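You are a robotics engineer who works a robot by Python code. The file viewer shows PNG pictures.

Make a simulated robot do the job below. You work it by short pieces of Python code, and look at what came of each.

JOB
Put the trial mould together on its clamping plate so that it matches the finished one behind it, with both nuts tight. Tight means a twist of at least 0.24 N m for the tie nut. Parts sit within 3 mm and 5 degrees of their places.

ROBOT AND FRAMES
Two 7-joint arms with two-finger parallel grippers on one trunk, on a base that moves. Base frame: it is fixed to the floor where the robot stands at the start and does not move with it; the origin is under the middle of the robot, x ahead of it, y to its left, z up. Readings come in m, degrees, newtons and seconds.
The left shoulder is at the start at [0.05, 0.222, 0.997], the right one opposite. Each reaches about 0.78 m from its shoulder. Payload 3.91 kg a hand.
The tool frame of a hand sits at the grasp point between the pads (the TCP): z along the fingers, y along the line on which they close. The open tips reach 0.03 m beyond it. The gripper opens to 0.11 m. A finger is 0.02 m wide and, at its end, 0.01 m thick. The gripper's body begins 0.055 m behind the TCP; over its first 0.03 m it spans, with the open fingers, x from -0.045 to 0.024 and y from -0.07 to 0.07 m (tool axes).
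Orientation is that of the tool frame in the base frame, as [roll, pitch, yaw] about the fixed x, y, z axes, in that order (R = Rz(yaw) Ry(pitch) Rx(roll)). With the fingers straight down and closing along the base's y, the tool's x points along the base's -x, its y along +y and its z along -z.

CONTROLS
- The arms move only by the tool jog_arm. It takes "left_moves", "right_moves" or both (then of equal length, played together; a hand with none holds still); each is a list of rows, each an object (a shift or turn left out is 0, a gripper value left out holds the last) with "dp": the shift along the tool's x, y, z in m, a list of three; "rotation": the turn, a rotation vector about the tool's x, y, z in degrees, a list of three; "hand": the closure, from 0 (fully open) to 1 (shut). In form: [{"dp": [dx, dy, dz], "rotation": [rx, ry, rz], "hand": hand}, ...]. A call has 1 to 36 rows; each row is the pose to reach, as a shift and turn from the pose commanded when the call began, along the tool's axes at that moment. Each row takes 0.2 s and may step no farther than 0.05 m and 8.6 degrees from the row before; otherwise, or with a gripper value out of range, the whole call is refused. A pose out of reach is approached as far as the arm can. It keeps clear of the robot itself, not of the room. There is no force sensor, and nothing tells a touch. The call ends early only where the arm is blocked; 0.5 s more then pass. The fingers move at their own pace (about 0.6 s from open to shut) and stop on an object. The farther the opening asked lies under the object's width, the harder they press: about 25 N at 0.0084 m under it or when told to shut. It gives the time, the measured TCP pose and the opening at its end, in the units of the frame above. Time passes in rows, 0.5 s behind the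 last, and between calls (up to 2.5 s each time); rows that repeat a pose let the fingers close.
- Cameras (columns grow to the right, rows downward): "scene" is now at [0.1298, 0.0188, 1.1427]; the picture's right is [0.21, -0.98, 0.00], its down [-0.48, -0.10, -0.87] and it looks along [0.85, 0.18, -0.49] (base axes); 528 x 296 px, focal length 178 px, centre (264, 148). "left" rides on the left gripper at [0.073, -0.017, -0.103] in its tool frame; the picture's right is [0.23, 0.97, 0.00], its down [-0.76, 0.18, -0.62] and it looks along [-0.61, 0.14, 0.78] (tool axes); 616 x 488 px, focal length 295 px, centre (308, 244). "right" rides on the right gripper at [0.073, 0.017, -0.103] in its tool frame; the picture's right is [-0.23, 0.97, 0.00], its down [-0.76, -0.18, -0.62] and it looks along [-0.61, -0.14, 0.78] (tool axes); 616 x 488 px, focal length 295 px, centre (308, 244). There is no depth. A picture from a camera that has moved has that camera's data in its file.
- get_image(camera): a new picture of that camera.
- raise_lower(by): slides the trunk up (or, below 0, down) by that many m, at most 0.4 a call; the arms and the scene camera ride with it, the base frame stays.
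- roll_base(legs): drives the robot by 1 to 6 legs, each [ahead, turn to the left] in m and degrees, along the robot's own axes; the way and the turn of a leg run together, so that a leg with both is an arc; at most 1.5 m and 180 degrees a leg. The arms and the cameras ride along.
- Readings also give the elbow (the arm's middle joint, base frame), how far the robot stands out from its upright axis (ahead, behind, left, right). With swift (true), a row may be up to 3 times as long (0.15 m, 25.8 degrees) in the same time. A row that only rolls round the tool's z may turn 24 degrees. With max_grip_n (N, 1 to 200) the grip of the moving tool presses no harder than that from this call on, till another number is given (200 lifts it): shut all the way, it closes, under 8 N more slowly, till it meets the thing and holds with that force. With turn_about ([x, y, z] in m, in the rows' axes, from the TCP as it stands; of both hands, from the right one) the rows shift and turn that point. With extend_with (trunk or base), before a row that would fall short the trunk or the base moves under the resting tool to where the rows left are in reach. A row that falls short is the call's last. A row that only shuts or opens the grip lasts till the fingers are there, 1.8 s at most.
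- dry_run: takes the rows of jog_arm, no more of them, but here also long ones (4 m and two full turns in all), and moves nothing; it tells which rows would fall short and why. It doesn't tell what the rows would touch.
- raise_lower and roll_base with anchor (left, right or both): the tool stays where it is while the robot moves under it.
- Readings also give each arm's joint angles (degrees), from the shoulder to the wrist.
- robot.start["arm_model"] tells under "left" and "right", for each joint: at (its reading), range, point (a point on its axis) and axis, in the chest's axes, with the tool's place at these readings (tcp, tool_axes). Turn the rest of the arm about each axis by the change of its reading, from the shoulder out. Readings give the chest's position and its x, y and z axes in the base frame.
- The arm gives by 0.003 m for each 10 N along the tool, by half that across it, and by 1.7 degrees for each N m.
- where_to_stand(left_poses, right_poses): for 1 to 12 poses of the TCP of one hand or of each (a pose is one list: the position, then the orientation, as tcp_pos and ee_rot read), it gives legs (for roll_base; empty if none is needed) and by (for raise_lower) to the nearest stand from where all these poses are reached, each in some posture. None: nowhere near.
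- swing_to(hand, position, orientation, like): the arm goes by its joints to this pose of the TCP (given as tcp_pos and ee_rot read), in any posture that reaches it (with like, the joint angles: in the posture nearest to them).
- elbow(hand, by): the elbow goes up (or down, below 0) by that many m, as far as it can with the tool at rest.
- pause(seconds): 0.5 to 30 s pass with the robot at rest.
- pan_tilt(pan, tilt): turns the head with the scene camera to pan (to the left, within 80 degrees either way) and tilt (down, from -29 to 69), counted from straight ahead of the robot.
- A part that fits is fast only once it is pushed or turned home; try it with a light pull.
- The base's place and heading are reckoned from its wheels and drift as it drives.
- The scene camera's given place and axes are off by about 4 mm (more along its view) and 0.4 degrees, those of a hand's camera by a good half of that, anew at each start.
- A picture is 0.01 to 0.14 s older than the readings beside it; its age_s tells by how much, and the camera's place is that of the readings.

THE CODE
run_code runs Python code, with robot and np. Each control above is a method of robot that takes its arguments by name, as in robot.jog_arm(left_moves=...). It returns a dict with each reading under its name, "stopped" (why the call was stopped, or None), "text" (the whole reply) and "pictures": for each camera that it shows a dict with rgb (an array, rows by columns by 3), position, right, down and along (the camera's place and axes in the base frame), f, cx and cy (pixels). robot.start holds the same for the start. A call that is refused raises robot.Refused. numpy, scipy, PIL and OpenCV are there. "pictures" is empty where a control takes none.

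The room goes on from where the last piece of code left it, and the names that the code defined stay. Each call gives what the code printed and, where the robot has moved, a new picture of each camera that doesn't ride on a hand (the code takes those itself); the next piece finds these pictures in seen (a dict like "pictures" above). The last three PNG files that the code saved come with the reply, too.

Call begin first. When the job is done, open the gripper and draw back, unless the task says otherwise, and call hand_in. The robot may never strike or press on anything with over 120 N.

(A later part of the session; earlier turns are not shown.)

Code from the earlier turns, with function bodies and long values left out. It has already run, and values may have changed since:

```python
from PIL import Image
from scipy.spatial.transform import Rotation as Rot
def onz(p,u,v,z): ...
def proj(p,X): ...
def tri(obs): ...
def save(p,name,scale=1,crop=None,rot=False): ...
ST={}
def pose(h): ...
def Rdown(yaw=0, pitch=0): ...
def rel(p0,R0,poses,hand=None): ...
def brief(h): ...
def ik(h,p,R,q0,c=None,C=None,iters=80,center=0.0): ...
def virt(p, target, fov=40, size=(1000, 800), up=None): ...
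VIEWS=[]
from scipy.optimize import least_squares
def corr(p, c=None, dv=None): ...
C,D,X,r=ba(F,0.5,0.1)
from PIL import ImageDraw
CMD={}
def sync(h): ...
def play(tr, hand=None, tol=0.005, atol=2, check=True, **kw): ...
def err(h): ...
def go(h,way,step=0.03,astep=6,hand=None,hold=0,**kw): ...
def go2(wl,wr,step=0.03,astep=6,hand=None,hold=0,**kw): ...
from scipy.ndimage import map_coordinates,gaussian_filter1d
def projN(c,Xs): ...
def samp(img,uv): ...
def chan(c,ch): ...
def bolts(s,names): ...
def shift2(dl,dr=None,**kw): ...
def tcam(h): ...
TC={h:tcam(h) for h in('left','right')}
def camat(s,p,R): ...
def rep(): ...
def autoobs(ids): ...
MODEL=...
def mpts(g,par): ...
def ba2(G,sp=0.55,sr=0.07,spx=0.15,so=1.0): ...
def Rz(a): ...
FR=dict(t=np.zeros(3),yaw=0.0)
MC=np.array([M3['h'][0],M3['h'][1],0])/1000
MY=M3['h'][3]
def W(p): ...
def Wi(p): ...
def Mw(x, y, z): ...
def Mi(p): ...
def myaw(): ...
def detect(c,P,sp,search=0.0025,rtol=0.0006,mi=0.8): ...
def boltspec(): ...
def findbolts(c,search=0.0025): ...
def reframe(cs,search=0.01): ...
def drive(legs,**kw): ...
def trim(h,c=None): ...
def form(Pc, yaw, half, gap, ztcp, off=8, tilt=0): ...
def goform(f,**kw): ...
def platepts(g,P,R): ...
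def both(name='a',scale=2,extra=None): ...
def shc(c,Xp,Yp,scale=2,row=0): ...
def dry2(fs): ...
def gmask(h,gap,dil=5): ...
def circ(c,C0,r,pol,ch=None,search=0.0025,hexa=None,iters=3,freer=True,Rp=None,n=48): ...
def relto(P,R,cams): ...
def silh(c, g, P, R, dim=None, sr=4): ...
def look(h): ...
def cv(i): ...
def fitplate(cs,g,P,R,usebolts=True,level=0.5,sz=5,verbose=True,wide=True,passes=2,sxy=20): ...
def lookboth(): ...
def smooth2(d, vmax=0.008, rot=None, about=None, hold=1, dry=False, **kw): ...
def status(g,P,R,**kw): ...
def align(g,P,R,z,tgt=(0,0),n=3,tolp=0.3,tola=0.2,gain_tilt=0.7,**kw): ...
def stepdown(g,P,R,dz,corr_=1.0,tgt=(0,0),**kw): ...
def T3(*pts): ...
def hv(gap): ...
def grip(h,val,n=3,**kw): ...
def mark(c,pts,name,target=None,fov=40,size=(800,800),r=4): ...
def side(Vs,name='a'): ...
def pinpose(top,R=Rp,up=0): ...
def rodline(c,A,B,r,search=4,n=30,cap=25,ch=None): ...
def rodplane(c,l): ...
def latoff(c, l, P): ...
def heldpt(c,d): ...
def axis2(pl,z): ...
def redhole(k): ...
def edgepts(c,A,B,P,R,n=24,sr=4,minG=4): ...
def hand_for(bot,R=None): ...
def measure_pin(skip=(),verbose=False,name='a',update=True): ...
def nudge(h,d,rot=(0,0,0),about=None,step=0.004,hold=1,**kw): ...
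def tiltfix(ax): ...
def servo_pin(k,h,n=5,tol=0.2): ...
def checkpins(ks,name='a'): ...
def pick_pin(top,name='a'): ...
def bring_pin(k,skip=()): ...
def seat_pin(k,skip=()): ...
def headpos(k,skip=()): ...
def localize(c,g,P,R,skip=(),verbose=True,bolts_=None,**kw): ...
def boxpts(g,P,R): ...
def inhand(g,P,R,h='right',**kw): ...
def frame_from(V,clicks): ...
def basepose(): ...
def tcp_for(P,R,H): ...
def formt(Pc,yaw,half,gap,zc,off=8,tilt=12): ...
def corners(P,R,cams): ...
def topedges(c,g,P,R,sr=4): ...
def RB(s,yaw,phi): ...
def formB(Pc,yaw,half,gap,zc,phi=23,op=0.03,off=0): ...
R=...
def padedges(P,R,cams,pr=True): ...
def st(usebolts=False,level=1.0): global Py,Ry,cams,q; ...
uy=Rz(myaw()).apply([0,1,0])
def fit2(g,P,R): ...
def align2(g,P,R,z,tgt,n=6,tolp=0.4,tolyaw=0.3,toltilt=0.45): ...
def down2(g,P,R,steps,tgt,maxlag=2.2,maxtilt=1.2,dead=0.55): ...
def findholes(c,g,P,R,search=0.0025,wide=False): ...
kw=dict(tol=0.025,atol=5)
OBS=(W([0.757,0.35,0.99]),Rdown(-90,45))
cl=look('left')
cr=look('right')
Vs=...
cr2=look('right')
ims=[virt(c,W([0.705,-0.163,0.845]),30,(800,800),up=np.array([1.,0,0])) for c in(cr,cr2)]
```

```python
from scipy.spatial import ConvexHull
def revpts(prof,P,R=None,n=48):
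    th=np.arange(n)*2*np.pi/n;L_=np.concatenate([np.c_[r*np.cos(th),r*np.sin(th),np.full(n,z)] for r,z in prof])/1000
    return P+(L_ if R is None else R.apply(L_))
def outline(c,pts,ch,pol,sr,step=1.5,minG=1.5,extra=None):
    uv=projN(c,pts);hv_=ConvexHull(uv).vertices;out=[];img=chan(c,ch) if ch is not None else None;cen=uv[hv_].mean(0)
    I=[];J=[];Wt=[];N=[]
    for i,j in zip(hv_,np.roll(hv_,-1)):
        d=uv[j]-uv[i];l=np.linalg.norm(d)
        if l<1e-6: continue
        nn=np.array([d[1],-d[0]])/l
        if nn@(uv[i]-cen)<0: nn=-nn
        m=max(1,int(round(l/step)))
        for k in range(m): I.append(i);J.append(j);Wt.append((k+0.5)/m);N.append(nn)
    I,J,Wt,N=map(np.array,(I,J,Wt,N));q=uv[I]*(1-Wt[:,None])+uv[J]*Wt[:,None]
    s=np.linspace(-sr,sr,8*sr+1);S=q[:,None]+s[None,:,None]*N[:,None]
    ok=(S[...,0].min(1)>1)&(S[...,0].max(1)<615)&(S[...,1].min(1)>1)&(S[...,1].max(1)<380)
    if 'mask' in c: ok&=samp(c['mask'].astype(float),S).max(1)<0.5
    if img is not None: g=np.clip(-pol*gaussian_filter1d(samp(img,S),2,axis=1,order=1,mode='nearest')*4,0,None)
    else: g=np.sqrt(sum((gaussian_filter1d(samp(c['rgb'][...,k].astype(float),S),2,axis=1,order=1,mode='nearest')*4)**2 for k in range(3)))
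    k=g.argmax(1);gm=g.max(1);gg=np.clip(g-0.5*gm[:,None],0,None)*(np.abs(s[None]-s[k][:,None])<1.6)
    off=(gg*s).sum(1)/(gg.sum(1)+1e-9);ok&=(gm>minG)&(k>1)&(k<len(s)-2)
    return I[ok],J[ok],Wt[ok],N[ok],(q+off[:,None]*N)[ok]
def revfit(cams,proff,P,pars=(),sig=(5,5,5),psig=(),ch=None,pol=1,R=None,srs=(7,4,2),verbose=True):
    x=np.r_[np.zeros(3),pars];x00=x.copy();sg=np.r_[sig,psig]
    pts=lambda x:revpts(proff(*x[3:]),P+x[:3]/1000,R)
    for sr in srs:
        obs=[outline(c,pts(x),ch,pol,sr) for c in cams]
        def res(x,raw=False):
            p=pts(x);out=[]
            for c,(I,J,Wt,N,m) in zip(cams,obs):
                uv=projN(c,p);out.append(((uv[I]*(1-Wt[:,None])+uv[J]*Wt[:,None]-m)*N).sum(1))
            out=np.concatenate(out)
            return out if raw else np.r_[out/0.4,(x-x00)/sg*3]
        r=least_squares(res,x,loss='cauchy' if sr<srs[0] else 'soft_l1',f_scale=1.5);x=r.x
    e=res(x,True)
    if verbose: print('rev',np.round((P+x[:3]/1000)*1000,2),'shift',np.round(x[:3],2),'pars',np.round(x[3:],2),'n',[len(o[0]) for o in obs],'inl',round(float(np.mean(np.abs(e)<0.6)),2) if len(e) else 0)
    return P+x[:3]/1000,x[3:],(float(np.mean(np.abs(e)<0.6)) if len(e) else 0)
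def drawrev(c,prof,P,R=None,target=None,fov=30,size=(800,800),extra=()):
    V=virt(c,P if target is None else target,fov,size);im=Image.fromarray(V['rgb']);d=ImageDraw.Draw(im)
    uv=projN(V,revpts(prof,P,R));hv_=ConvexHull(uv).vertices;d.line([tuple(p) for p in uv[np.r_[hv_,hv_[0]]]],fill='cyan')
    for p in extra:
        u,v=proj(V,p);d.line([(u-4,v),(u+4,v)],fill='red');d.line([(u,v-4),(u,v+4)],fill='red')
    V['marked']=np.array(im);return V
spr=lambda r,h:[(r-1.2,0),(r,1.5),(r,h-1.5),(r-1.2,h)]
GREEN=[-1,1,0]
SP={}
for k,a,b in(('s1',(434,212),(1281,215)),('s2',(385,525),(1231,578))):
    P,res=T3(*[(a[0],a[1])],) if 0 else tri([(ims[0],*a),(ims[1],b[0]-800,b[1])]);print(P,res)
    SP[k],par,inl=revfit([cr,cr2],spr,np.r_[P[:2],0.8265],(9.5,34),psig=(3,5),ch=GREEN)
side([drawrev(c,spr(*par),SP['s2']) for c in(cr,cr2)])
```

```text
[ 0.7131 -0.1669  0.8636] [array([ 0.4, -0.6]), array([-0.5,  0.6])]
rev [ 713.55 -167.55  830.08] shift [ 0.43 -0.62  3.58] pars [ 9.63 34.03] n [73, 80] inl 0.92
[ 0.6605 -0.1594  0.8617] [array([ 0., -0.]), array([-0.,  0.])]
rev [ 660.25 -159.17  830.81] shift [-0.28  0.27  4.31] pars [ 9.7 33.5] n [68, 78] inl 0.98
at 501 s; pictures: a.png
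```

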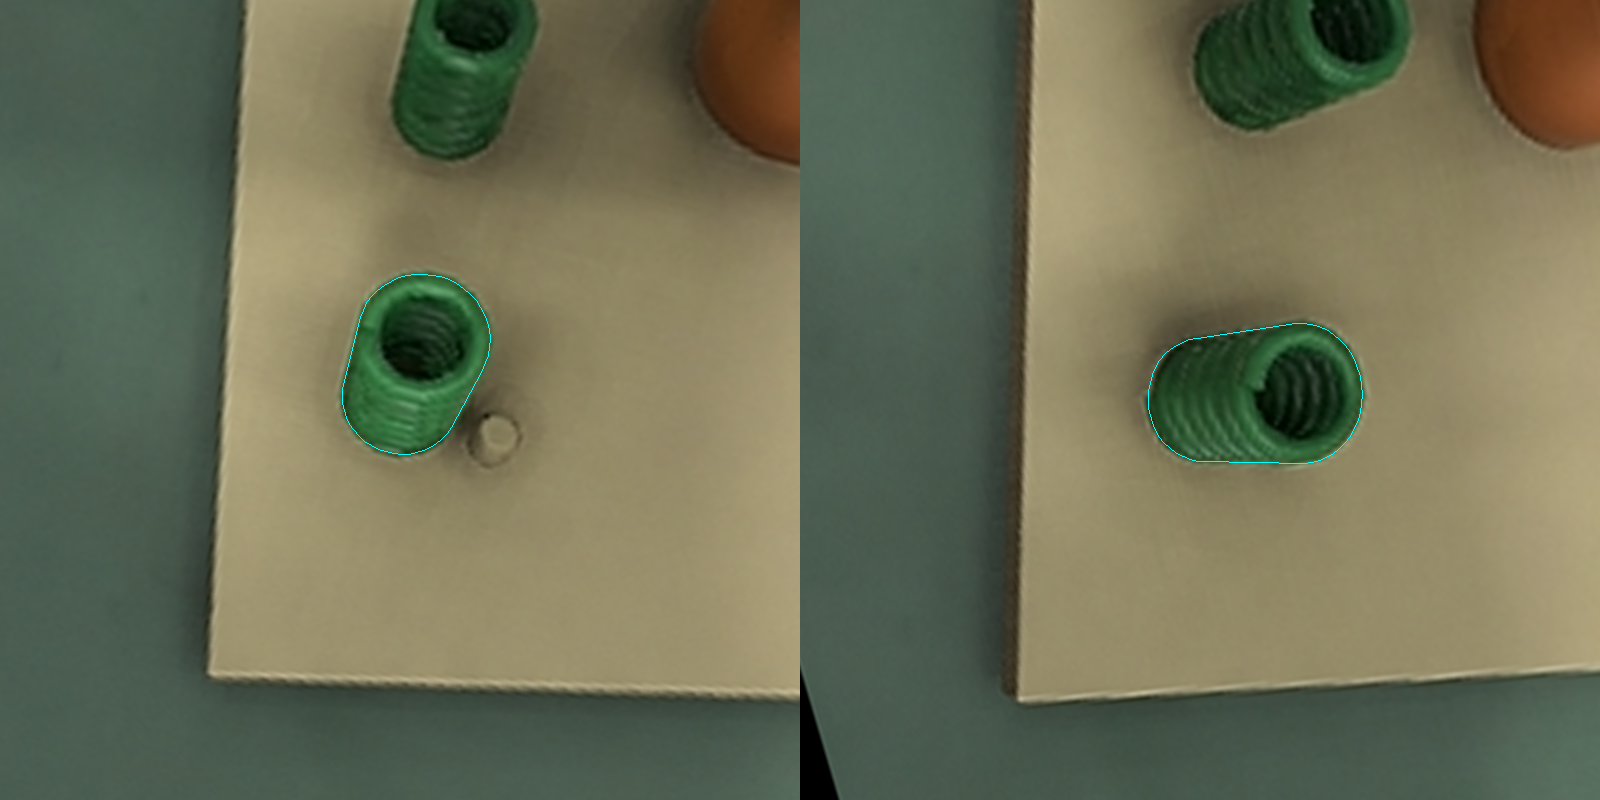

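```python
ZB=0.8273
for k in SP: SP[k],par,inl=revfit([cr,cr2],spr,np.r_[SP[k][:2],ZB],(9.6,34),sig=(5,5,0.01),psig=(0.3,1),ch=GREEN)
H={}
def pick_rev(P,prof,ch,R,ztip,op,force,gapr,h='right',name='a',zsafe=1.0,pol=1,up=0.045,zoff=0.012,lift=True):
    # P: foot of an upright round part. The pad point at tool z=zoff+... is put on its axis
    P=np.array(P);off=lambda P:np.r_[P[:2],ztip+(0.0295-zoff)*(-R.apply([0,0,1])[2])]-R.apply([0,0,zoff])
    p=CMD[h][0];a=off(P)
    way=[([p[0],p[1],zsafe],CMD[h][1])] if p[2]<zsafe and np.linalg.norm((p-a)[:2])>0.08 else []
    way+=[([a[0],a[1],max(zsafe if way else min(p[2],zsafe),a[2]+up+0.02)],R)]
    go(h,way,hand=hv(op),step=0.035,hold=1);trim(h)
    go(h,[(a+[0,0,up],R)],step=0.02,hold=1);c=look(h)
    P1,_,inl=revfit([c],lambda:prof,P,sig=(6,6,0.01),ch=ch,pol=pol,srs=(10,5,2))
    if inl<0.5 or np.linalg.norm(P1-P)>0.006: side([drawrev(c,prof,P1,fov=70)],name);raise RuntimeError('part not where expected')
    trim(h,c);go(h,[(off(P1),R)],step=0.012,hold=1)
    for i in range(3):
        c=look(h);P2,_,inl=revfit([c],lambda:prof,P1,sig=(4,4,0.01),ch=ch,pol=pol,srs=(8,4,2))
        if inl<0.45 or np.linalg.norm(P2-P1)>0.004: side([drawrev(c,prof,P2,fov=70)],name);raise RuntimeError('part not where expected')
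        d=off(P2)-c['tcp'];t=c['R'].inv().apply(d);print('  to go',np.round(t*1000,2));P1=P2
        if (abs(t[1])<0.0007 and abs(t[0])<0.0012 and abs(d[2])<0.0015) or i==2: break
        nudge(h,d*[1,1,abs(d[2])>0.0012])
    side([drawrev(c,prof,P2,target=P2+[0,0,0.02],fov=45,size=(600,600))],name)
    H.update(P=c['R'].inv().apply(P2-c['tcp']),R=c['R'].inv());ax=H['R'].apply([0,0,1]);s=(zoff-H['P'][2])/ax[2];H['P'][1]-=(H['P']+s*ax)[1]
    grip(h,1.0,n=4,max_grip_n=force);g=ST[h+'_finger_gap'];print('gap',g,'H',H['P']*1000)
    if not gapr[0]<g<gapr[1]: raise RuntimeError('bad grip')
    if lift: nudge(h,[0,0,0.015],step=0.005,hold=0)
def heldP(c): return c['tcp']+c['R'].apply(H['P']),c['R']*H['R']
def for_foot(P,R): return np.array(P)-R.apply(H['P']),R
def locb(c,verbose=False,extra=None):
    b=findbolts(c)
    def res(dv):
        w=corr(c,np.zeros(7),dv);return np.r_[np.ravel([(proj(w,W(X[k]))-uv)/0.15 for k,uv in b.items()]),dv/np.array([1.0]*3+[0.05]*3)]
    dv=least_squares(res,np.zeros(6),loss='soft_l1',f_scale=2).x;q=corr(c,np.zeros(7),dv);q['R']=Rot.from_rotvec(np.radians(dv[3:]))*c['R'];q['tcp']=q['position']-q['R'].apply(TC[c['hand']][0]);q['nb']=len(b)
    if verbose: print('  locb',list(b),np.round(dv,2))
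    return q
SPROF=spr(9.65,34);R0_=Rdown(0,0)
pick_rev(SP['s1'],SPROF,GREEN,R0_,0.842,0.04,12,(0.015,0.022))
nudge('right',[0,0,0.125],step=0.025,hold=0)
T=Mw(56,0,909.3)
go('right',[for_foot([T[0],T[1],0.967],R0_)],step=0.03,hold=1);trim('right')
go('right',[for_foot(T+[0,0,0.006],R0_)],step=0.015,hold=1)
cr=locb(look('right'),True);cl=locb(look('left'),True);P,R=heldP(cr);print((P-T)*1000)
side([drawrev(c,SPROF,P,R,fov=f_,extra=[T]) for c,f_ in((cr,40),(cl,25))],'b')
```

```text
rev [ 714.   -168.06  827.3 ] shift [ 0.45 -0.51  0.  ] pars [ 9.51 36.11] n [74, 81] inl 0.76
rev [ 660.44 -159.4   827.3 ] shift [ 0.18 -0.23  0.  ] pars [ 9.56 36.87] n [70, 80] inl 0.85
rev [ 714.36 -168.42  827.3 ] shift [ 0.35 -0.37  0.  ] pars [] n [75] inl 0.92
rev [ 715.71 -169.4   827.3 ] shift [ 1.35 -0.98  0.  ] pars [] n [116] inl 0.81
  to go [-1.1   0.15  0.48]
gap 0.0199 H [-0.9964 -0.1064 44.6804]
PROBLEM None {'right': (array([-1.2, -2. ,  4.5]), array([-0. , -0.1, -0.1]))}
Traceback (most recent call last):
  File "code103", line 40, in <module>
    go('right',[for_foot([T[0],T[1],0.967],R0_)],step=0.03,hold=1);trim('right')
    ~~^^^^^^^^^^^^^^^^^^^^^^^^^^^^^^^^^^^^^^^^^^^^^^^^^^^^^^^^^^^^
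  File "code24", line 24, in go
    return play({h:ps},hand,**kw)
  File "code24", line 17, in play
    print('PROBLEM',r['stopped'],{h:err(h) for h in tr});raise RuntimeError('off target')
                                                         ^^^^^^^^^^^^^^^^^^^^^^^^^^^^^^^^
RuntimeError: off target
at 513 s; pictures: scene, a.png
```

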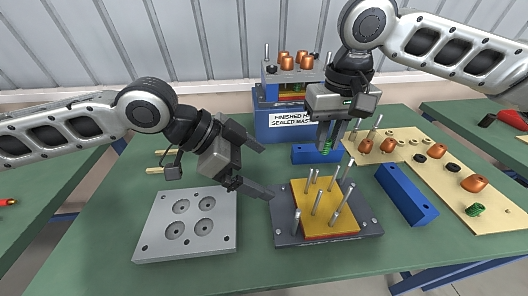

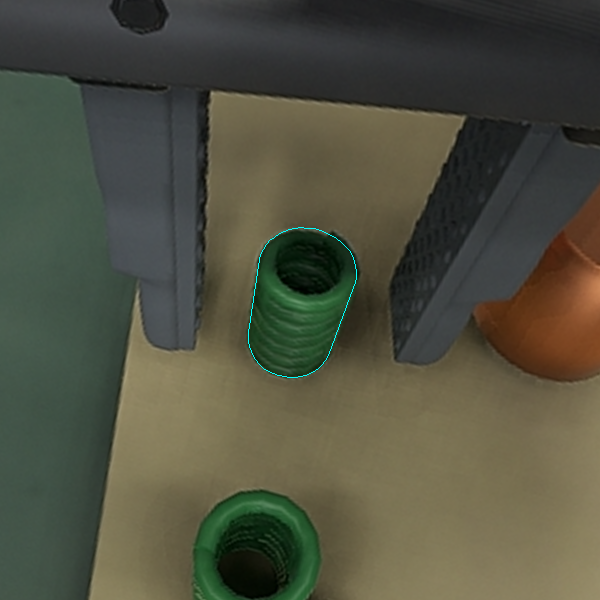

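```python
play.__defaults__=(None,0.008,2,True)
SPROF=spr(9.6,35.5)
trim('right')
go('right',[for_foot(T+[0,0,0.006],R0_)],step=0.015,hold=1)
cr=locb(look('right'),True);cl=locb(look('left'),True);P,R=heldP(cr);print((P-T)*1000)
P2,_,inl=revfit([cl],lambda:SPROF,P,sig=(3,0.01,3),ch=GREEN,R=R)
side([drawrev(c,SPROF,P,R,fov=f_,extra=[T]) for c,f_ in((cr,40),(cl,25))],'b')
```

```text
locb ['hBL', 'hBR'] [-0.7   0.46 -0.46  0.01  0.01  0.  ]
  locb ['hBL'] [ 0.3   0.37 -0.26  0.   -0.    0.  ]
[0.5572 1.1971 3.3273]
rev [776.62 198.32 912.55] shift [-0.44  0.    0.15] pars [] n [59] inl 0.81
at 514 s; pictures: scene, b.png
```

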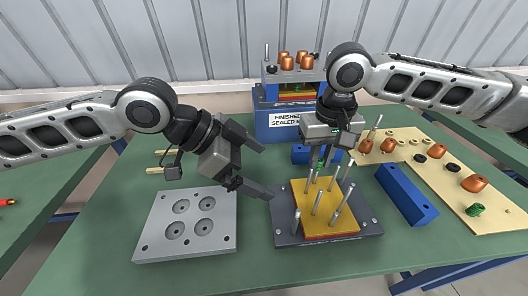

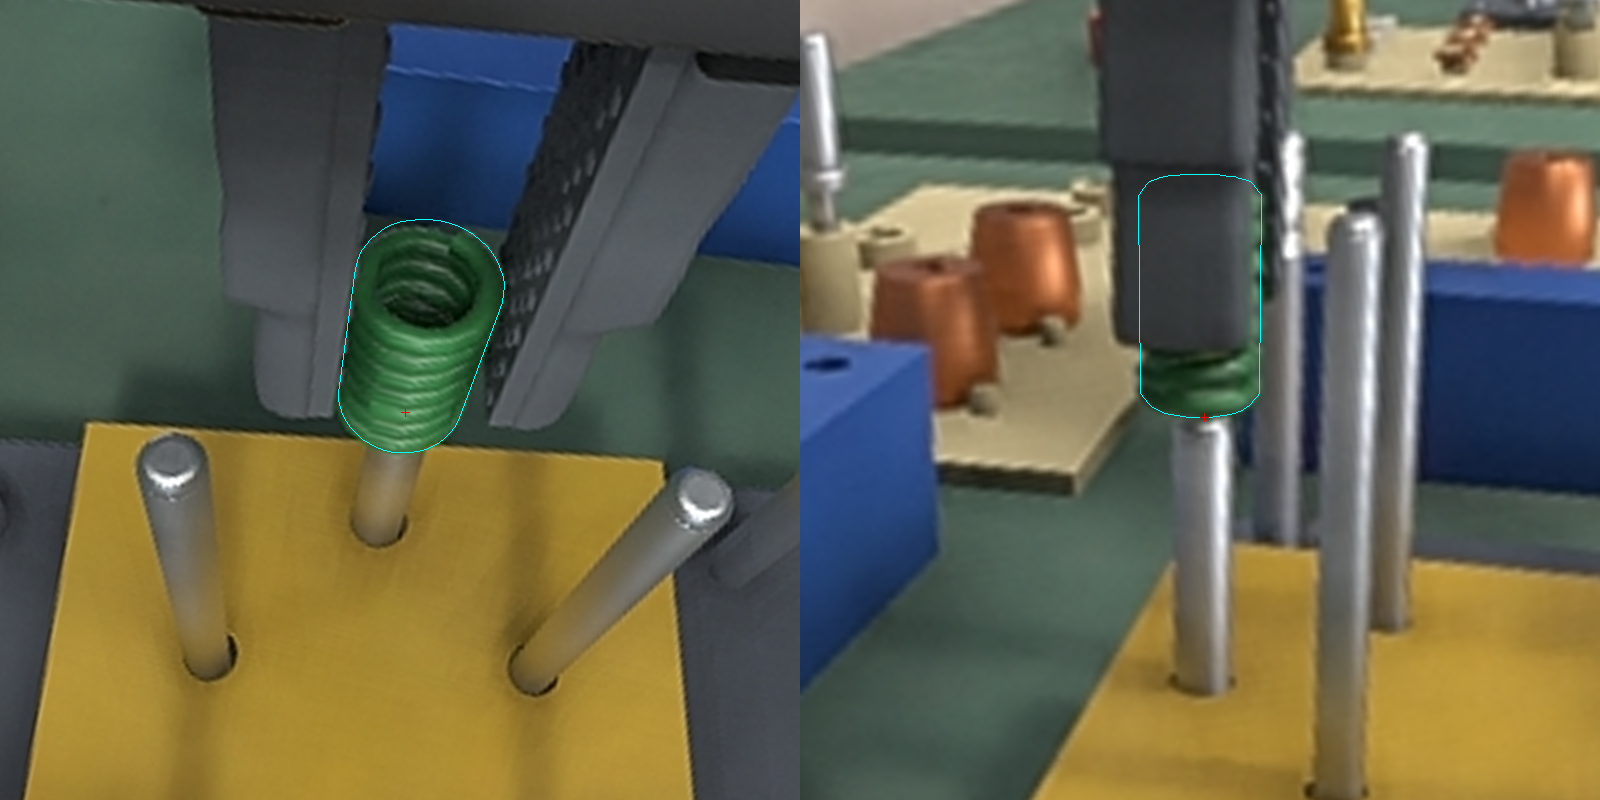

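```python
def where(T,h='right',pr=True):
    c=locb(look(h));VIEWS.pop();P,R=heldP(c);e=(P-T)*1000;tl=np.degrees(R.apply([0,0,1])[:2])
    if pr: print('foot',np.round(e,2),'tilt',np.round(tl,2),'bolts',c['nb'],'err',err(h)[0])
    return e,c
def centre(T,z,h='right',tol=0.55,n=5):
    e,c=where(T,h)
    for i in range(n):
        if np.abs(e[:2]).max()<tol and abs(e[2]-z)<1.2: break
        d=np.r_[-e[:2]*(np.abs(e[:2])>tol*0.7)*np.where(np.abs(e[:2])>1.2,1,0.8),(z-e[2])*(abs(z-e[2])>0.8)];nudge(h,d/1000);e,c=where(T,h)
    return e,c
def lower(T,zs,h='right',e=None,dead=0.6,maxlag=2.0):
    if e is None: e,c=where(T,h)
    for z in zs:
        nudge(h,np.r_[-e[:2]*(np.abs(e[:2])>dead)*0.7,z-e[2]]/1000,step=0.003 if e[2]-z<7 else 0.008);e,c=where(T,h)
        if e[2]-z>maxlag: print('HANG');return e,c,False
    return e,c,True
def release(op,up,h='right'):
    g=ST[h+'_finger_gap'];grip(h,hv(g+0.004),n=3);grip(h,hv(op),n=2);nudge(h,[0,0,up],step=0.015)
T=Mw(56,0,859.3)
e,c=centre(T,53);e,c,ok=lower(T,[48,44,30,15,4,0.3],e=e)
if ok: release(0.032,0.09)
cl=locb(look('left'));side([drawrev(cl,SPROF,T,fov=35,target=Mw(20,0,890))],'b')
```

```text
foot [ 0.56  1.2  53.33] tilt [-0.03  0.08] bolts 2 err [ 0.2  1.3 -2.6]
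foot [ 0.57  0.45 53.58] tilt [ 0.03 -0.01] bolts 2 err [ 0.1  2.3 -1.5]
foot [ 0.61 -0.48 53.53] tilt [0.03 0.05] bolts 2 err [ 1.6  1.  -2.3]
foot [-0.5 -0.6 53.4] tilt [-0.02 -0.05] bolts 2 err [ 0.8  1.1 -2. ]
foot [-0.45  0.62 53.28] tilt [0.01 0.1 ] bolts 2 err [-0.2  2.1 -2.1]
foot [-0.35 -0.53 53.19] tilt [0.03 0.03] bolts 2 err [-0.4  1.2 -3.3]
foot [-0.57 -0.33 47.98] tilt [0.01 0.09] bolts 2 err [ 0.2  1.  -2.7]
foot [-0.22 -0.02 44.11] tilt [ 0.01 -0.03] bolts 2 err [-0.3  1.6 -2. ]
foot [-0.44 -0.55 29.66] tilt [0.01 0.06] bolts 2 err [ 0.4  1.1 -2.6]
foot [-0.63 -0.33 15.91] tilt [-0.02  0.09] bolts 2 err [-0.5  1.6 -1.1]
foot [ 0.68 -0.5   3.68] tilt [-0.    0.05] bolts 2 err [ 0.4  0.7 -2.2]
foot [ 0.56 -0.51  1.07] tilt [-0.05  0.05] bolts 2 err [ 1.   1.2 -1.4]
at 526 s; pictures: scene, b.png
```

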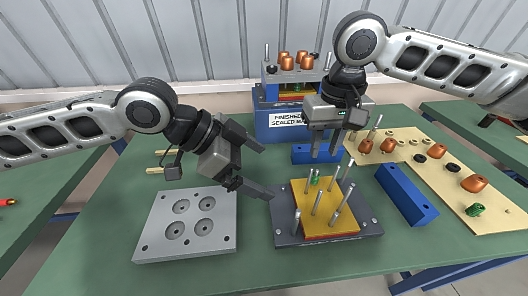

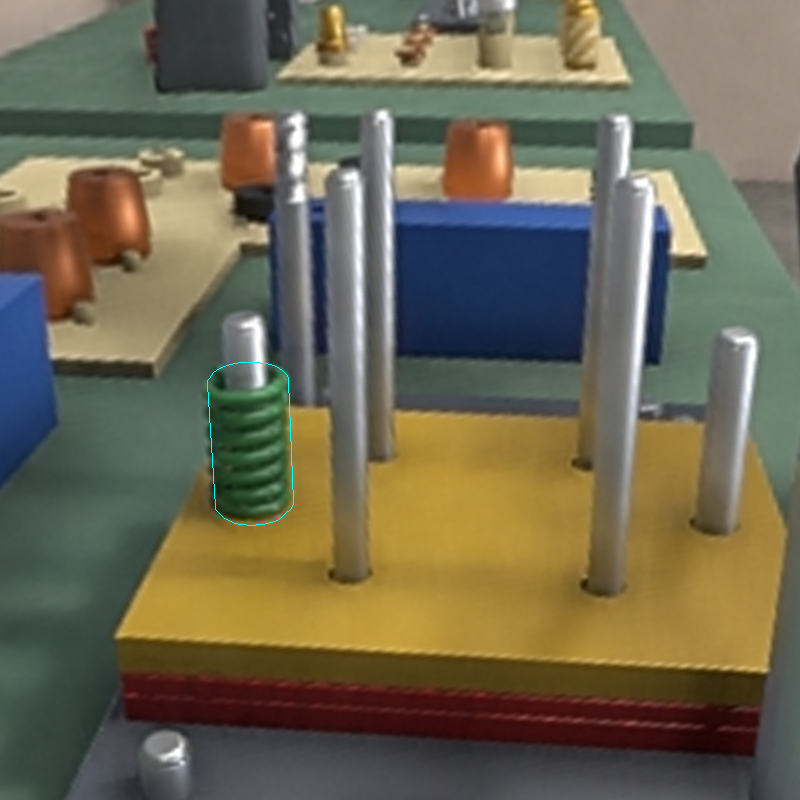

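```python
T=Mw(-56,0,859.3)
for pit in(0,-10):
  for z in(0.904,0.96,1.012):
    q_,e,el,m=ik('right',[T[0],T[1],z],Rdown(0,pit),ST['right_joint angles'],center=0.3);print(pit,z,np.round(q_),round(e,4),el,round(m))
  print(robot.dry_run(right_moves=rel(*CMD['right'],[(np.array([T[0],T[1],z]),Rdown(0,pit)) for z in(1.012,0.904)]))['text'])
```

```text
0 0.904 [ 91.  59. -95. 143.  87. -87.  87.] 0.0 [ 0.6272 -0.0863  1.11  ] 1
0 0.96 [105.  59. -94. 143. 101. -89.  86.] 0.0 [ 0.6226 -0.0862  1.151 ] 1
0 1.012 [115.  58. -92. 140. 113. -92.  84.] 0.0 [ 0.615  -0.0842  1.1818] 4
every row is in reach
-10 0.904 [ 91.  58. -96. 137.  97. -88.  81.] 0.0 [ 0.6336 -0.0814  1.1106] 7
-10 0.96 [103.  58. -95. 136. 109. -91.  80.] 0.0 [ 0.6298 -0.0812  1.1481] 8
-10 1.012 [113.  57. -93. 133. 120. -95.  80.] 0.0 [ 0.6239 -0.0789  1.1781] 11
every row is in reach
at 526 s; pictures: scene
```

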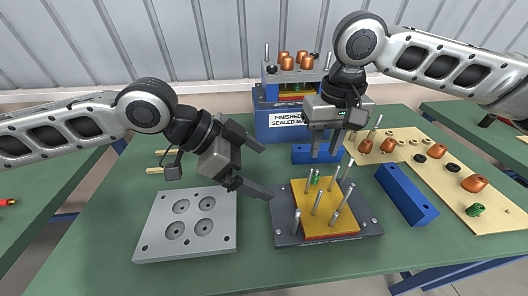

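```python
import inspect
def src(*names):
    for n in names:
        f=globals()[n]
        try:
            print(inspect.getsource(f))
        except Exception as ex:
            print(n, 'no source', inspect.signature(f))
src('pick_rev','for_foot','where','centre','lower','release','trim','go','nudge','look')
print(SP, SPROF, GREEN)
print(pose('right'), pose('left'))
```

```text
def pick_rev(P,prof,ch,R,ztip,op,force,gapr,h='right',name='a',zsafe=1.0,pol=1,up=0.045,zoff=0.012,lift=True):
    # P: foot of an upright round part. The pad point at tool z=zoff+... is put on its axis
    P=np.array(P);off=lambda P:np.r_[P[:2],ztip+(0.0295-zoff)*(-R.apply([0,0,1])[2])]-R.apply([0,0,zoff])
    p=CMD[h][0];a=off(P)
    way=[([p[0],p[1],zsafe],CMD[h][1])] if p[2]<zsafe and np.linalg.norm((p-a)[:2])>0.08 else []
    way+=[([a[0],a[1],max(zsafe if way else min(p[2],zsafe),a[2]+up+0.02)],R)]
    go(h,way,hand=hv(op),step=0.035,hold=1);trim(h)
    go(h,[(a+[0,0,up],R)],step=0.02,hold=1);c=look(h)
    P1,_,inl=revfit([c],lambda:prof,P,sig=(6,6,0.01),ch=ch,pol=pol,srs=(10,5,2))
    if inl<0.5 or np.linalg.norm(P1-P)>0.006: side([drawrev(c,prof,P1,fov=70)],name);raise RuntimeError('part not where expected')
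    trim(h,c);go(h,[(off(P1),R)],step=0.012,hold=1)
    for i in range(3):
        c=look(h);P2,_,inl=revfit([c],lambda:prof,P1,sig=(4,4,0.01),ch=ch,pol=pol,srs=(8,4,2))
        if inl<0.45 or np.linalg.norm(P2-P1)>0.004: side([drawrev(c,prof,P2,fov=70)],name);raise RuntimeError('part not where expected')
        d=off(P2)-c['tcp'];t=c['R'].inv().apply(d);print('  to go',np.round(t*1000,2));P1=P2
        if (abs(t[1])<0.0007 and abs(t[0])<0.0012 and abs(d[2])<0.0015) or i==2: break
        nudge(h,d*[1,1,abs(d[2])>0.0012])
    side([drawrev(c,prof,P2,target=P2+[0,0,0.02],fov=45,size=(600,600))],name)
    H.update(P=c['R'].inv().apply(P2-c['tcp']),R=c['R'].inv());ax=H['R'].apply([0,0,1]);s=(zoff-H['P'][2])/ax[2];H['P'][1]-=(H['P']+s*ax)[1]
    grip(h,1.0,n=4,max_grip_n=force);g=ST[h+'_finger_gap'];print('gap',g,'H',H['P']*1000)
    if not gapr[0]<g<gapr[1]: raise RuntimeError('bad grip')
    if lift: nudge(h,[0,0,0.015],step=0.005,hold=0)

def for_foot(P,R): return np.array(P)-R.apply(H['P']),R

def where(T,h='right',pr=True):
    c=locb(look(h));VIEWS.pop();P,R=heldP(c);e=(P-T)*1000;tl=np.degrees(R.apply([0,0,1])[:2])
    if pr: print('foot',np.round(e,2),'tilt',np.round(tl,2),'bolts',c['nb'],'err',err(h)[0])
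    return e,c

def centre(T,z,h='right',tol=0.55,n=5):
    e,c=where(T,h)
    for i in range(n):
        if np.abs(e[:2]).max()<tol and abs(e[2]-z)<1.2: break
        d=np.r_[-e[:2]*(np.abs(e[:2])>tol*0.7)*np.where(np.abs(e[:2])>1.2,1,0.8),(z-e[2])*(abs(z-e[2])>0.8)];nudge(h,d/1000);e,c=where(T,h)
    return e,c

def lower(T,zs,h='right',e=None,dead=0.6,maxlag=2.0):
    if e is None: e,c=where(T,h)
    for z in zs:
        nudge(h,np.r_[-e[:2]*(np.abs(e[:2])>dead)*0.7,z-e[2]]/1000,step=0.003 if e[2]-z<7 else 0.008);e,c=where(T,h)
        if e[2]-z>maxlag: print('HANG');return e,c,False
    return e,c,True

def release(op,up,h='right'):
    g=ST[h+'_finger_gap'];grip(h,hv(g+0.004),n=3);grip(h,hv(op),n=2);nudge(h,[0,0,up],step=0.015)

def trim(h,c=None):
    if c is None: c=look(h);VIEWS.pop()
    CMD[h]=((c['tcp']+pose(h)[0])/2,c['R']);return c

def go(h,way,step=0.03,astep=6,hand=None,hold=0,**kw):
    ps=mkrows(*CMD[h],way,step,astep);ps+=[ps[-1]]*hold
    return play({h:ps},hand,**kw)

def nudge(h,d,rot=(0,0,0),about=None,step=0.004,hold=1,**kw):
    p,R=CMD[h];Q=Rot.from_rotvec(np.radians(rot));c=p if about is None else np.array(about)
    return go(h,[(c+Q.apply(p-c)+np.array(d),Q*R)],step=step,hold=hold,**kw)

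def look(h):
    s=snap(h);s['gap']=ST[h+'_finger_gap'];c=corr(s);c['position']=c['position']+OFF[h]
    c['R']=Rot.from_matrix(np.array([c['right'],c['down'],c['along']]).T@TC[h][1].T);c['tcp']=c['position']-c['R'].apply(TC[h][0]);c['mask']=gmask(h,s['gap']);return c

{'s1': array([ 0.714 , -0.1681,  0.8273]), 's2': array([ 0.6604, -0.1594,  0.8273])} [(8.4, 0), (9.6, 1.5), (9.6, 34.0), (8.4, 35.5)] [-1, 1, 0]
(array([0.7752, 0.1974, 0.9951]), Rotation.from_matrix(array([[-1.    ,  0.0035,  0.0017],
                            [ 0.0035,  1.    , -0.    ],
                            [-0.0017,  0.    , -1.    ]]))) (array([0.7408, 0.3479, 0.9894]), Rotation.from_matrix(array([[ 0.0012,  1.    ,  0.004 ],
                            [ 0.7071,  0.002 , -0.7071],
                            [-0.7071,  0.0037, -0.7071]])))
at 526 s; pictures: none, as the robot has not moved
```

```python
R=Rdown(0,-6)
pick_rev(SP['s2'],SPROF,GREEN,R,0.844,0.04,12,(0.015,0.022))
brief('right')
c=look('right');save(c,'b',1.5,rot=True)
```

```text
rev [ 660.63 -160.37  827.3 ] shift [ 0.19 -0.97  0.  ] pars [] n [70] inl 1.0
rev [ 659.58 -161.    827.3 ] shift [-1.06 -0.63  0.  ] pars [] n [117] inl 0.99
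  to go [-0.22  1.23 -1.15]
rev [ 660.32 -160.79  827.3 ] shift [0.75 0.21 0.  ] pars [] n [114] inl 0.82
  to go [ 0.15 -0.17  0.69]
gap 0.0203 H [-3.416  -0.2481 46.6022]
right t 535.1 [0.661, -0.158, 0.8896] [179.5, -6.0, -180.0] gap 0.0203 q [76.8, 106.4, -86.0, 104.4, 91.9, -86.7, 0.2] el [0.3949, -0.1411, 1.123]
at 535 s; pictures: scene, a.png, b.png
```

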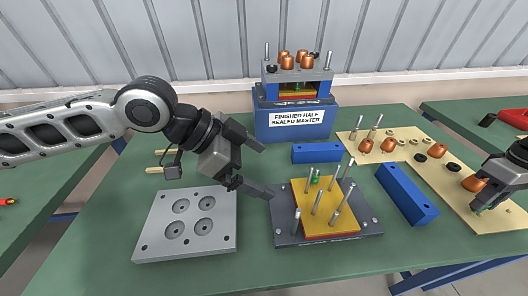

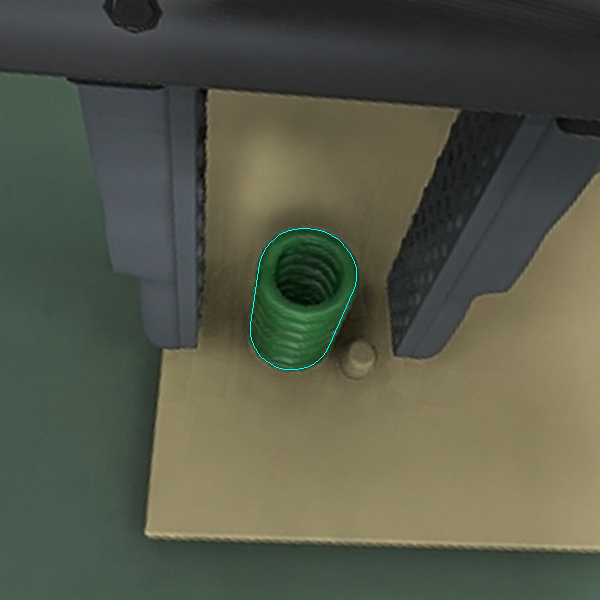

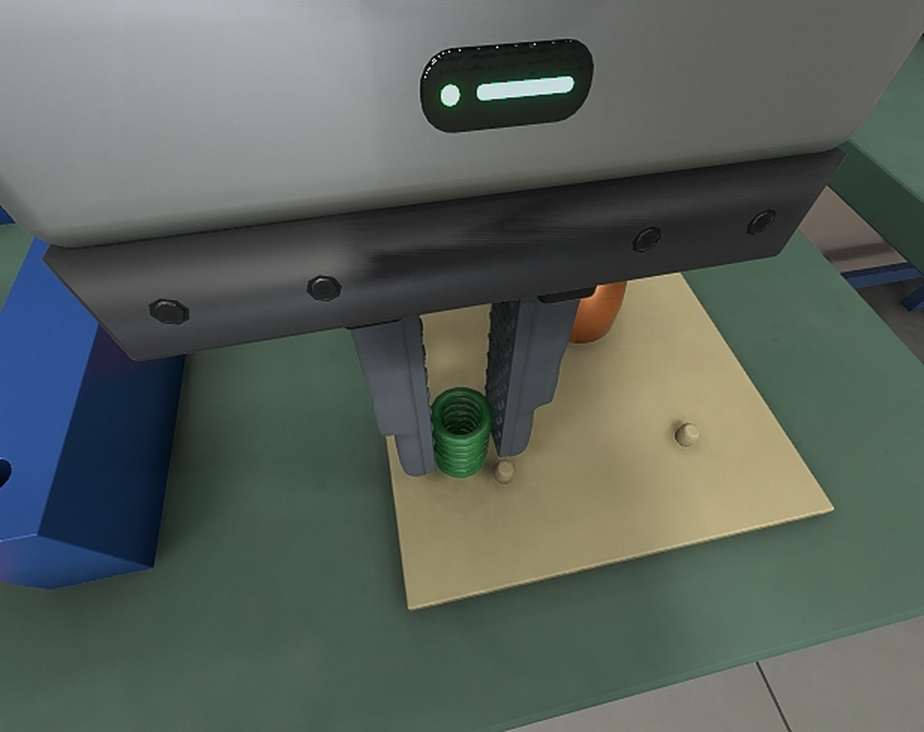

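```python
T=Mw(-56,0,859.3)
nudge('right',[0,0,0.125],step=0.025,hold=0)
go('right',[for_foot([T[0],T[1],0.967],R)],hold=1);trim('right');brief('right')
e,c=where(T)
go('right',[for_foot([T[0],T[1],0.919],R)],step=0.012,hold=1)
e,c=centre(T,53)
P_,R_=heldP(c)
cl=look('left')
side([drawrev(c,SPROF,P_,R_,target=P_,fov=45,size=(600,600)),drawrev(cl,SPROF,P_,R_,target=P_,fov=35,size=(600,600))],'a');brief('right')
```

```text
right t 539.5 [0.6633, 0.2004, 1.0172] [179.5, -6.0, -180.0] gap 0.0203 q [91.2, 55.4, -67.6, 135.6, 114.0, -105.6, 86.9] el [0.6431, -0.0754, 1.1215]
foot [ -2.31   0.31 109.94] tilt [-0.01  0.07] bolts 3 err [ 0.2 -0.1  0.3]
foot [ 1.41 -1.1  59.71] tilt [0.12 0.55] bolts 3 err [1.4 0.2 0.2]
foot [ 0.43 -0.67 51.82] tilt [0.09 0.57] bolts 3 err [ 2.7 -1.2 -0.6]
foot [-0.14 -0.09 53.28] tilt [0.07 0.56] bolts 3 err [ 1.1 -1.  -2.5]
right t 542.7 [0.6654, 0.2002, 0.9577] [-179.9, -6.1, -180.0] gap 0.0203 q [83.1, 56.7, -72.8, 138.3, 102.2, -101.1, 85.1] el [0.6362, -0.077, 1.0936]
at 543 s; pictures: scene, a.png
```

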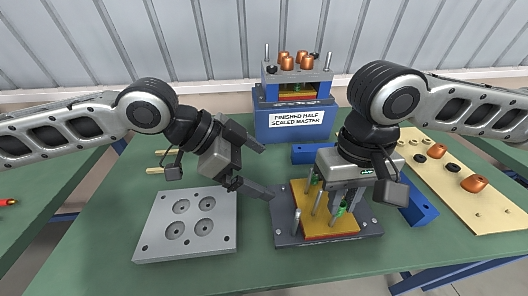

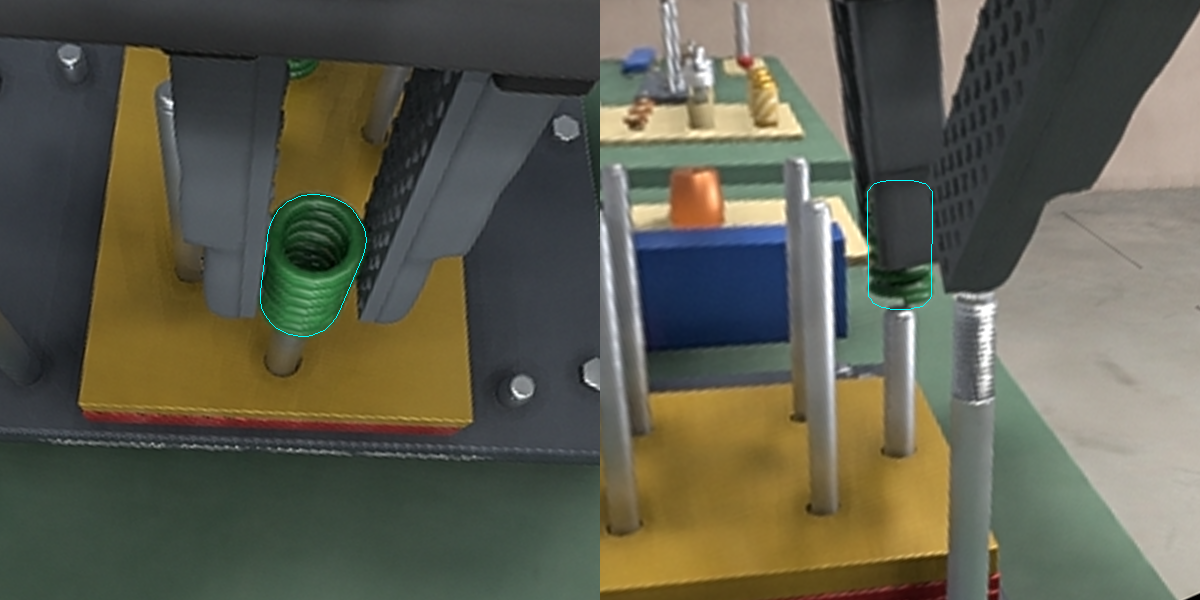

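```python
e,c,ok=lower(T,[48,44,30,15,4,0.3],e=e)
P_,R_=heldP(c)
cl=look('left')
side([drawrev(c,SPROF,P_,R_,target=P_,fov=45,size=(600,600)),drawrev(cl,SPROF,P_,R_,target=P_+[0,0,0.04],fov=45,size=(600,600))],'a');brief('right');print(ok)
```

```text
foot [ 0.05 -0.16 48.33] tilt [0.16 0.53] bolts 3 err [ 2.1 -0.5 -0.3]
foot [-0.27  0.2  43.51] tilt [0.19 0.58] bolts 4 err [ 0.7 -1.2 -1. ]
foot [-0.14 -0.17 30.32] tilt [0.01 0.58] bolts 2 err [ 0.5 -1.6 -0.8]
foot [ 0.39 -0.15 13.9 ] tilt [0.1  0.62] bolts 2 err [ 2.2 -1.1 -1.3]
foot [ 0.24 -0.12  4.53] tilt [0.11 0.48] bolts 2 err [ 2.4 -0.3 -1.2]
foot [-0.06 -0.05  0.17] tilt [0.11 0.58] bolts 2 err [ 1.4 -1.  -2.1]
right t 547.4 [0.6657, 0.2002, 0.9055] [-179.8, -6.1, -179.9] gap 0.0203 q [75.5, 57.5, -78.2, 138.8, 90.6, -96.4, 83.1] el [0.6308, -0.0817, 1.068]
True
at 547 s; pictures: scene, a.png
```

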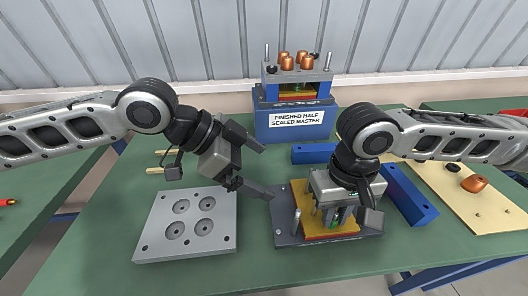

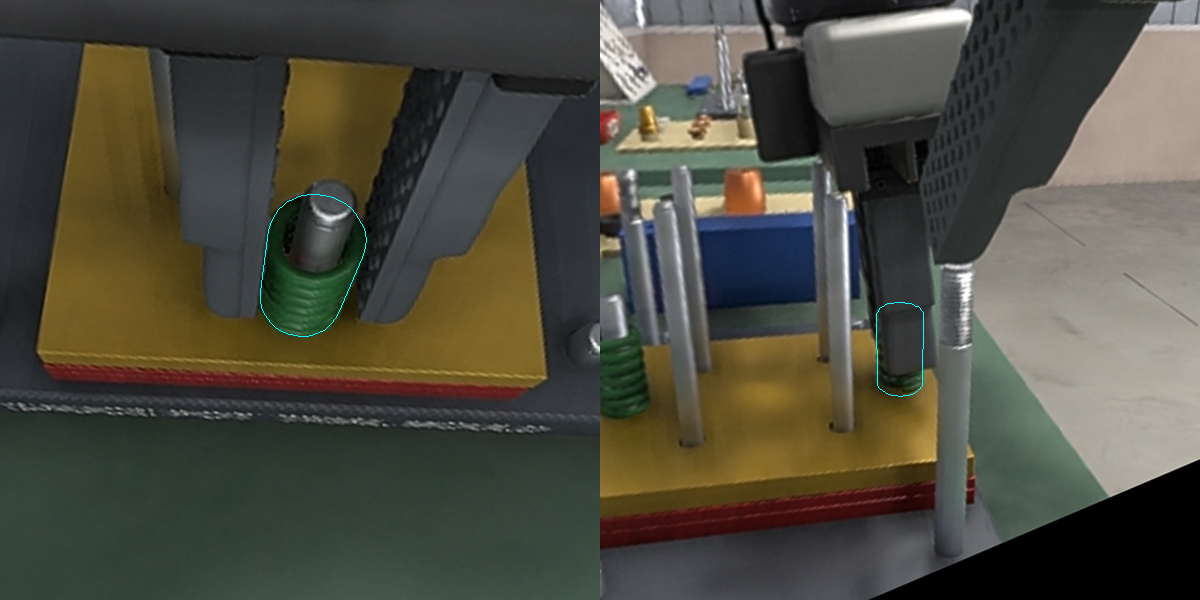

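```python
release(0.032,0.11)
c=look('right');cl=look('left')
side([virt(c,Mw(0,0,870),70,(700,700)),virt(cl,Mw(0,0,880),70,(700,700))],'a')
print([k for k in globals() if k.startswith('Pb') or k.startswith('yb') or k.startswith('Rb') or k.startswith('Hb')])
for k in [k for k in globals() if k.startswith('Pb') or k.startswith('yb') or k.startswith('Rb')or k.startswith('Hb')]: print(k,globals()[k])
print(MODEL['b'],MC,MY,FR)
```

```text
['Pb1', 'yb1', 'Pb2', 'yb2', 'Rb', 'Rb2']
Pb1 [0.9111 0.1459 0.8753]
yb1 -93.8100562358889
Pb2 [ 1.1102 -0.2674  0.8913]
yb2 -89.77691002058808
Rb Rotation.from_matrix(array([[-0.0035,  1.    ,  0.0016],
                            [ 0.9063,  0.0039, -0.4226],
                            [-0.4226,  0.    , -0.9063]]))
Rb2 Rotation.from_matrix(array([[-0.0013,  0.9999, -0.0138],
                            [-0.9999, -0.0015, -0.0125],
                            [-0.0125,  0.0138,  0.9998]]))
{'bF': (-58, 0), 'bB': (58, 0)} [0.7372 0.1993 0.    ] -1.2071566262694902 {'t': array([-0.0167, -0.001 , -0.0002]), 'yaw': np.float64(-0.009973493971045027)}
at 551 s; pictures: scene, a.png
```

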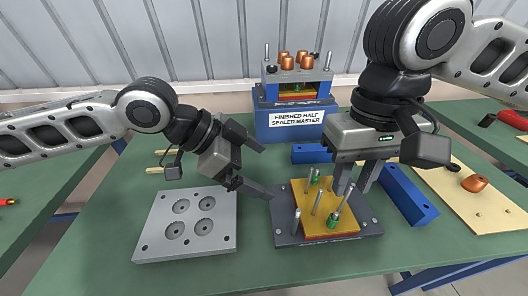

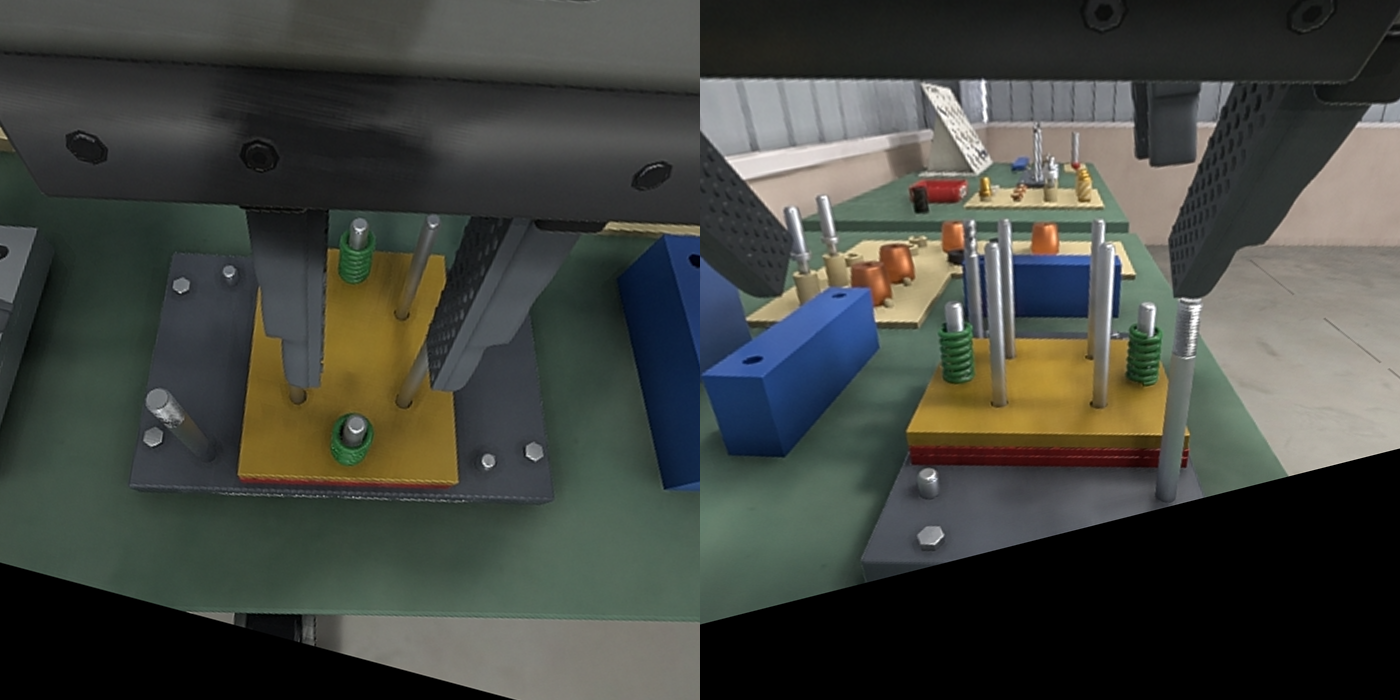

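```python
Pq=W([0.745,-0.02,0.8753]);Rq=Rz(0)
R=Rdown(0,0)
go('right',[([Pq[0],Pq[1],1.01],R),([Pq[0],Pq[1],0.965],R)],hand=hv(0.07),hold=1);trim('right')
c=look('right')
mark(c,boxpts('b',Pq,Rq),'a',target=Pq,fov=70)
Pq,Rq,cams=fitplate([c],'b',Pq,Rq,usebolts=False,level=0.01,sz=0.3)
mark(cams[0],boxpts('b',Pq,Rq),'b',target=Pq,fov=70);brief('right')
```

```text
plate [726.5 -22.4 875.2] [ 0.   -0.   -0.98] sd [1.08 0.72 0.3  0.01 0.01 0.08] cost 61.6 [(['bF', 'bB'], [], 135)] camshift [[0.0, 0.0, -0.5]]
right t 554.0 [0.7299, -0.0226, 0.9609] [180.0, -0.2, -179.9] gap 0.0703 q [76.4, 91.5, -67.9, 118.1, 94.4, -97.5, 29.1] el [0.4737, -0.1445, 1.1135]
at 554 s; pictures: scene, a.png, b.png
```

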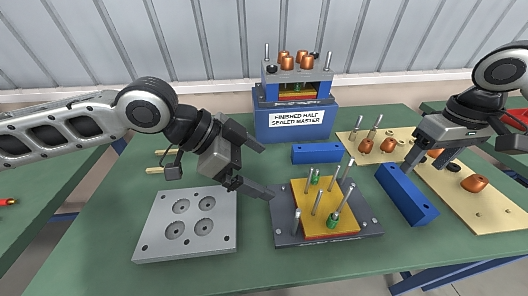

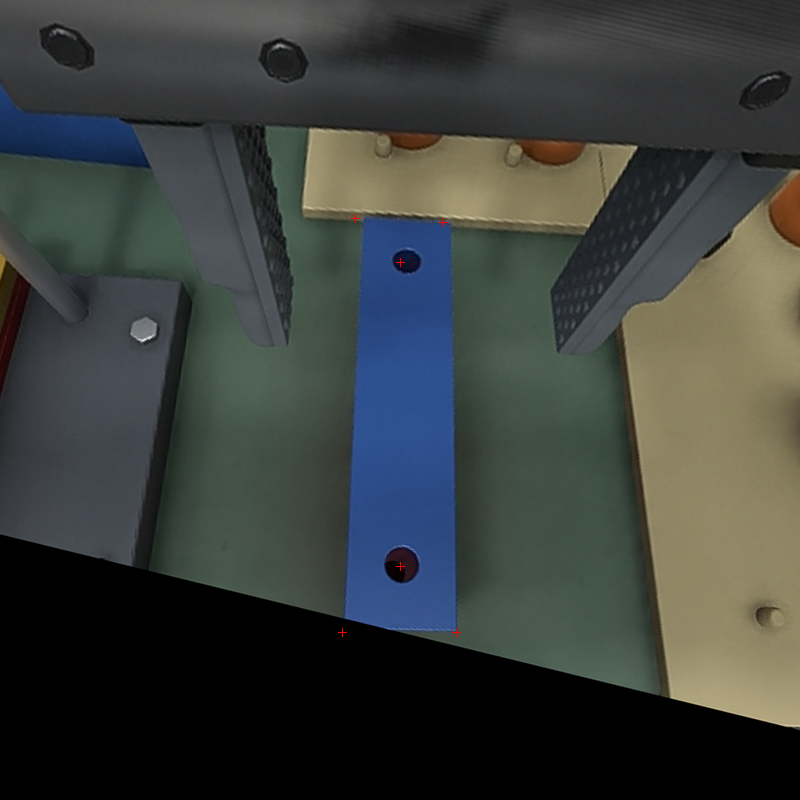

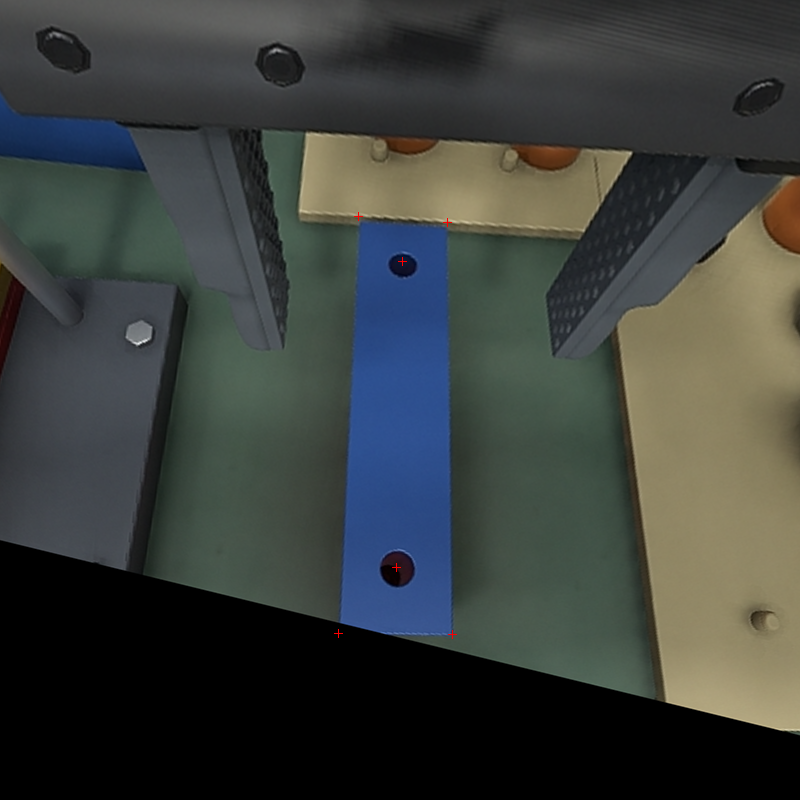

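```python
R=Rdown(-1.0,0)
go('right',[([Pq[0]-0.012,Pq[1],0.935],R)],hand=hv(0.06),hold=1)
c=look('right')
Pq,Rq,cams=fitplate([c],'b',Pq,Rq,usebolts=False,level=0.01,sz=0.3)
mark(cams[0],boxpts('b',Pq,Rq),'b',target=Pq,fov=70)
hs=findholes(cams[0],'b',Pq,Rq)
for k,uv in hs.items(): print(k,Rq.inv().apply(onz(cams[0],*uv,Pq[2])-Pq)*1000)
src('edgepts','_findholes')
```

```text
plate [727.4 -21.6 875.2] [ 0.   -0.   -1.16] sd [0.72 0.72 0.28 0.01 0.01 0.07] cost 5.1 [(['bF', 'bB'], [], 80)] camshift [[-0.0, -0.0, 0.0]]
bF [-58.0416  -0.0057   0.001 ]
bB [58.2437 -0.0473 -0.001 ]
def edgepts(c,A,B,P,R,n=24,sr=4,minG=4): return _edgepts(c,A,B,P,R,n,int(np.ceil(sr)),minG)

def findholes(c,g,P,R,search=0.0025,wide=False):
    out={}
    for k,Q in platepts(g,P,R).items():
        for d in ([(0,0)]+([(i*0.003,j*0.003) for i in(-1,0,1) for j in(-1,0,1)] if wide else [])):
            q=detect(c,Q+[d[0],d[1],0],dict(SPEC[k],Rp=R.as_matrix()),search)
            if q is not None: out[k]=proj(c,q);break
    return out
at 555 s; pictures: scene, b.png
```

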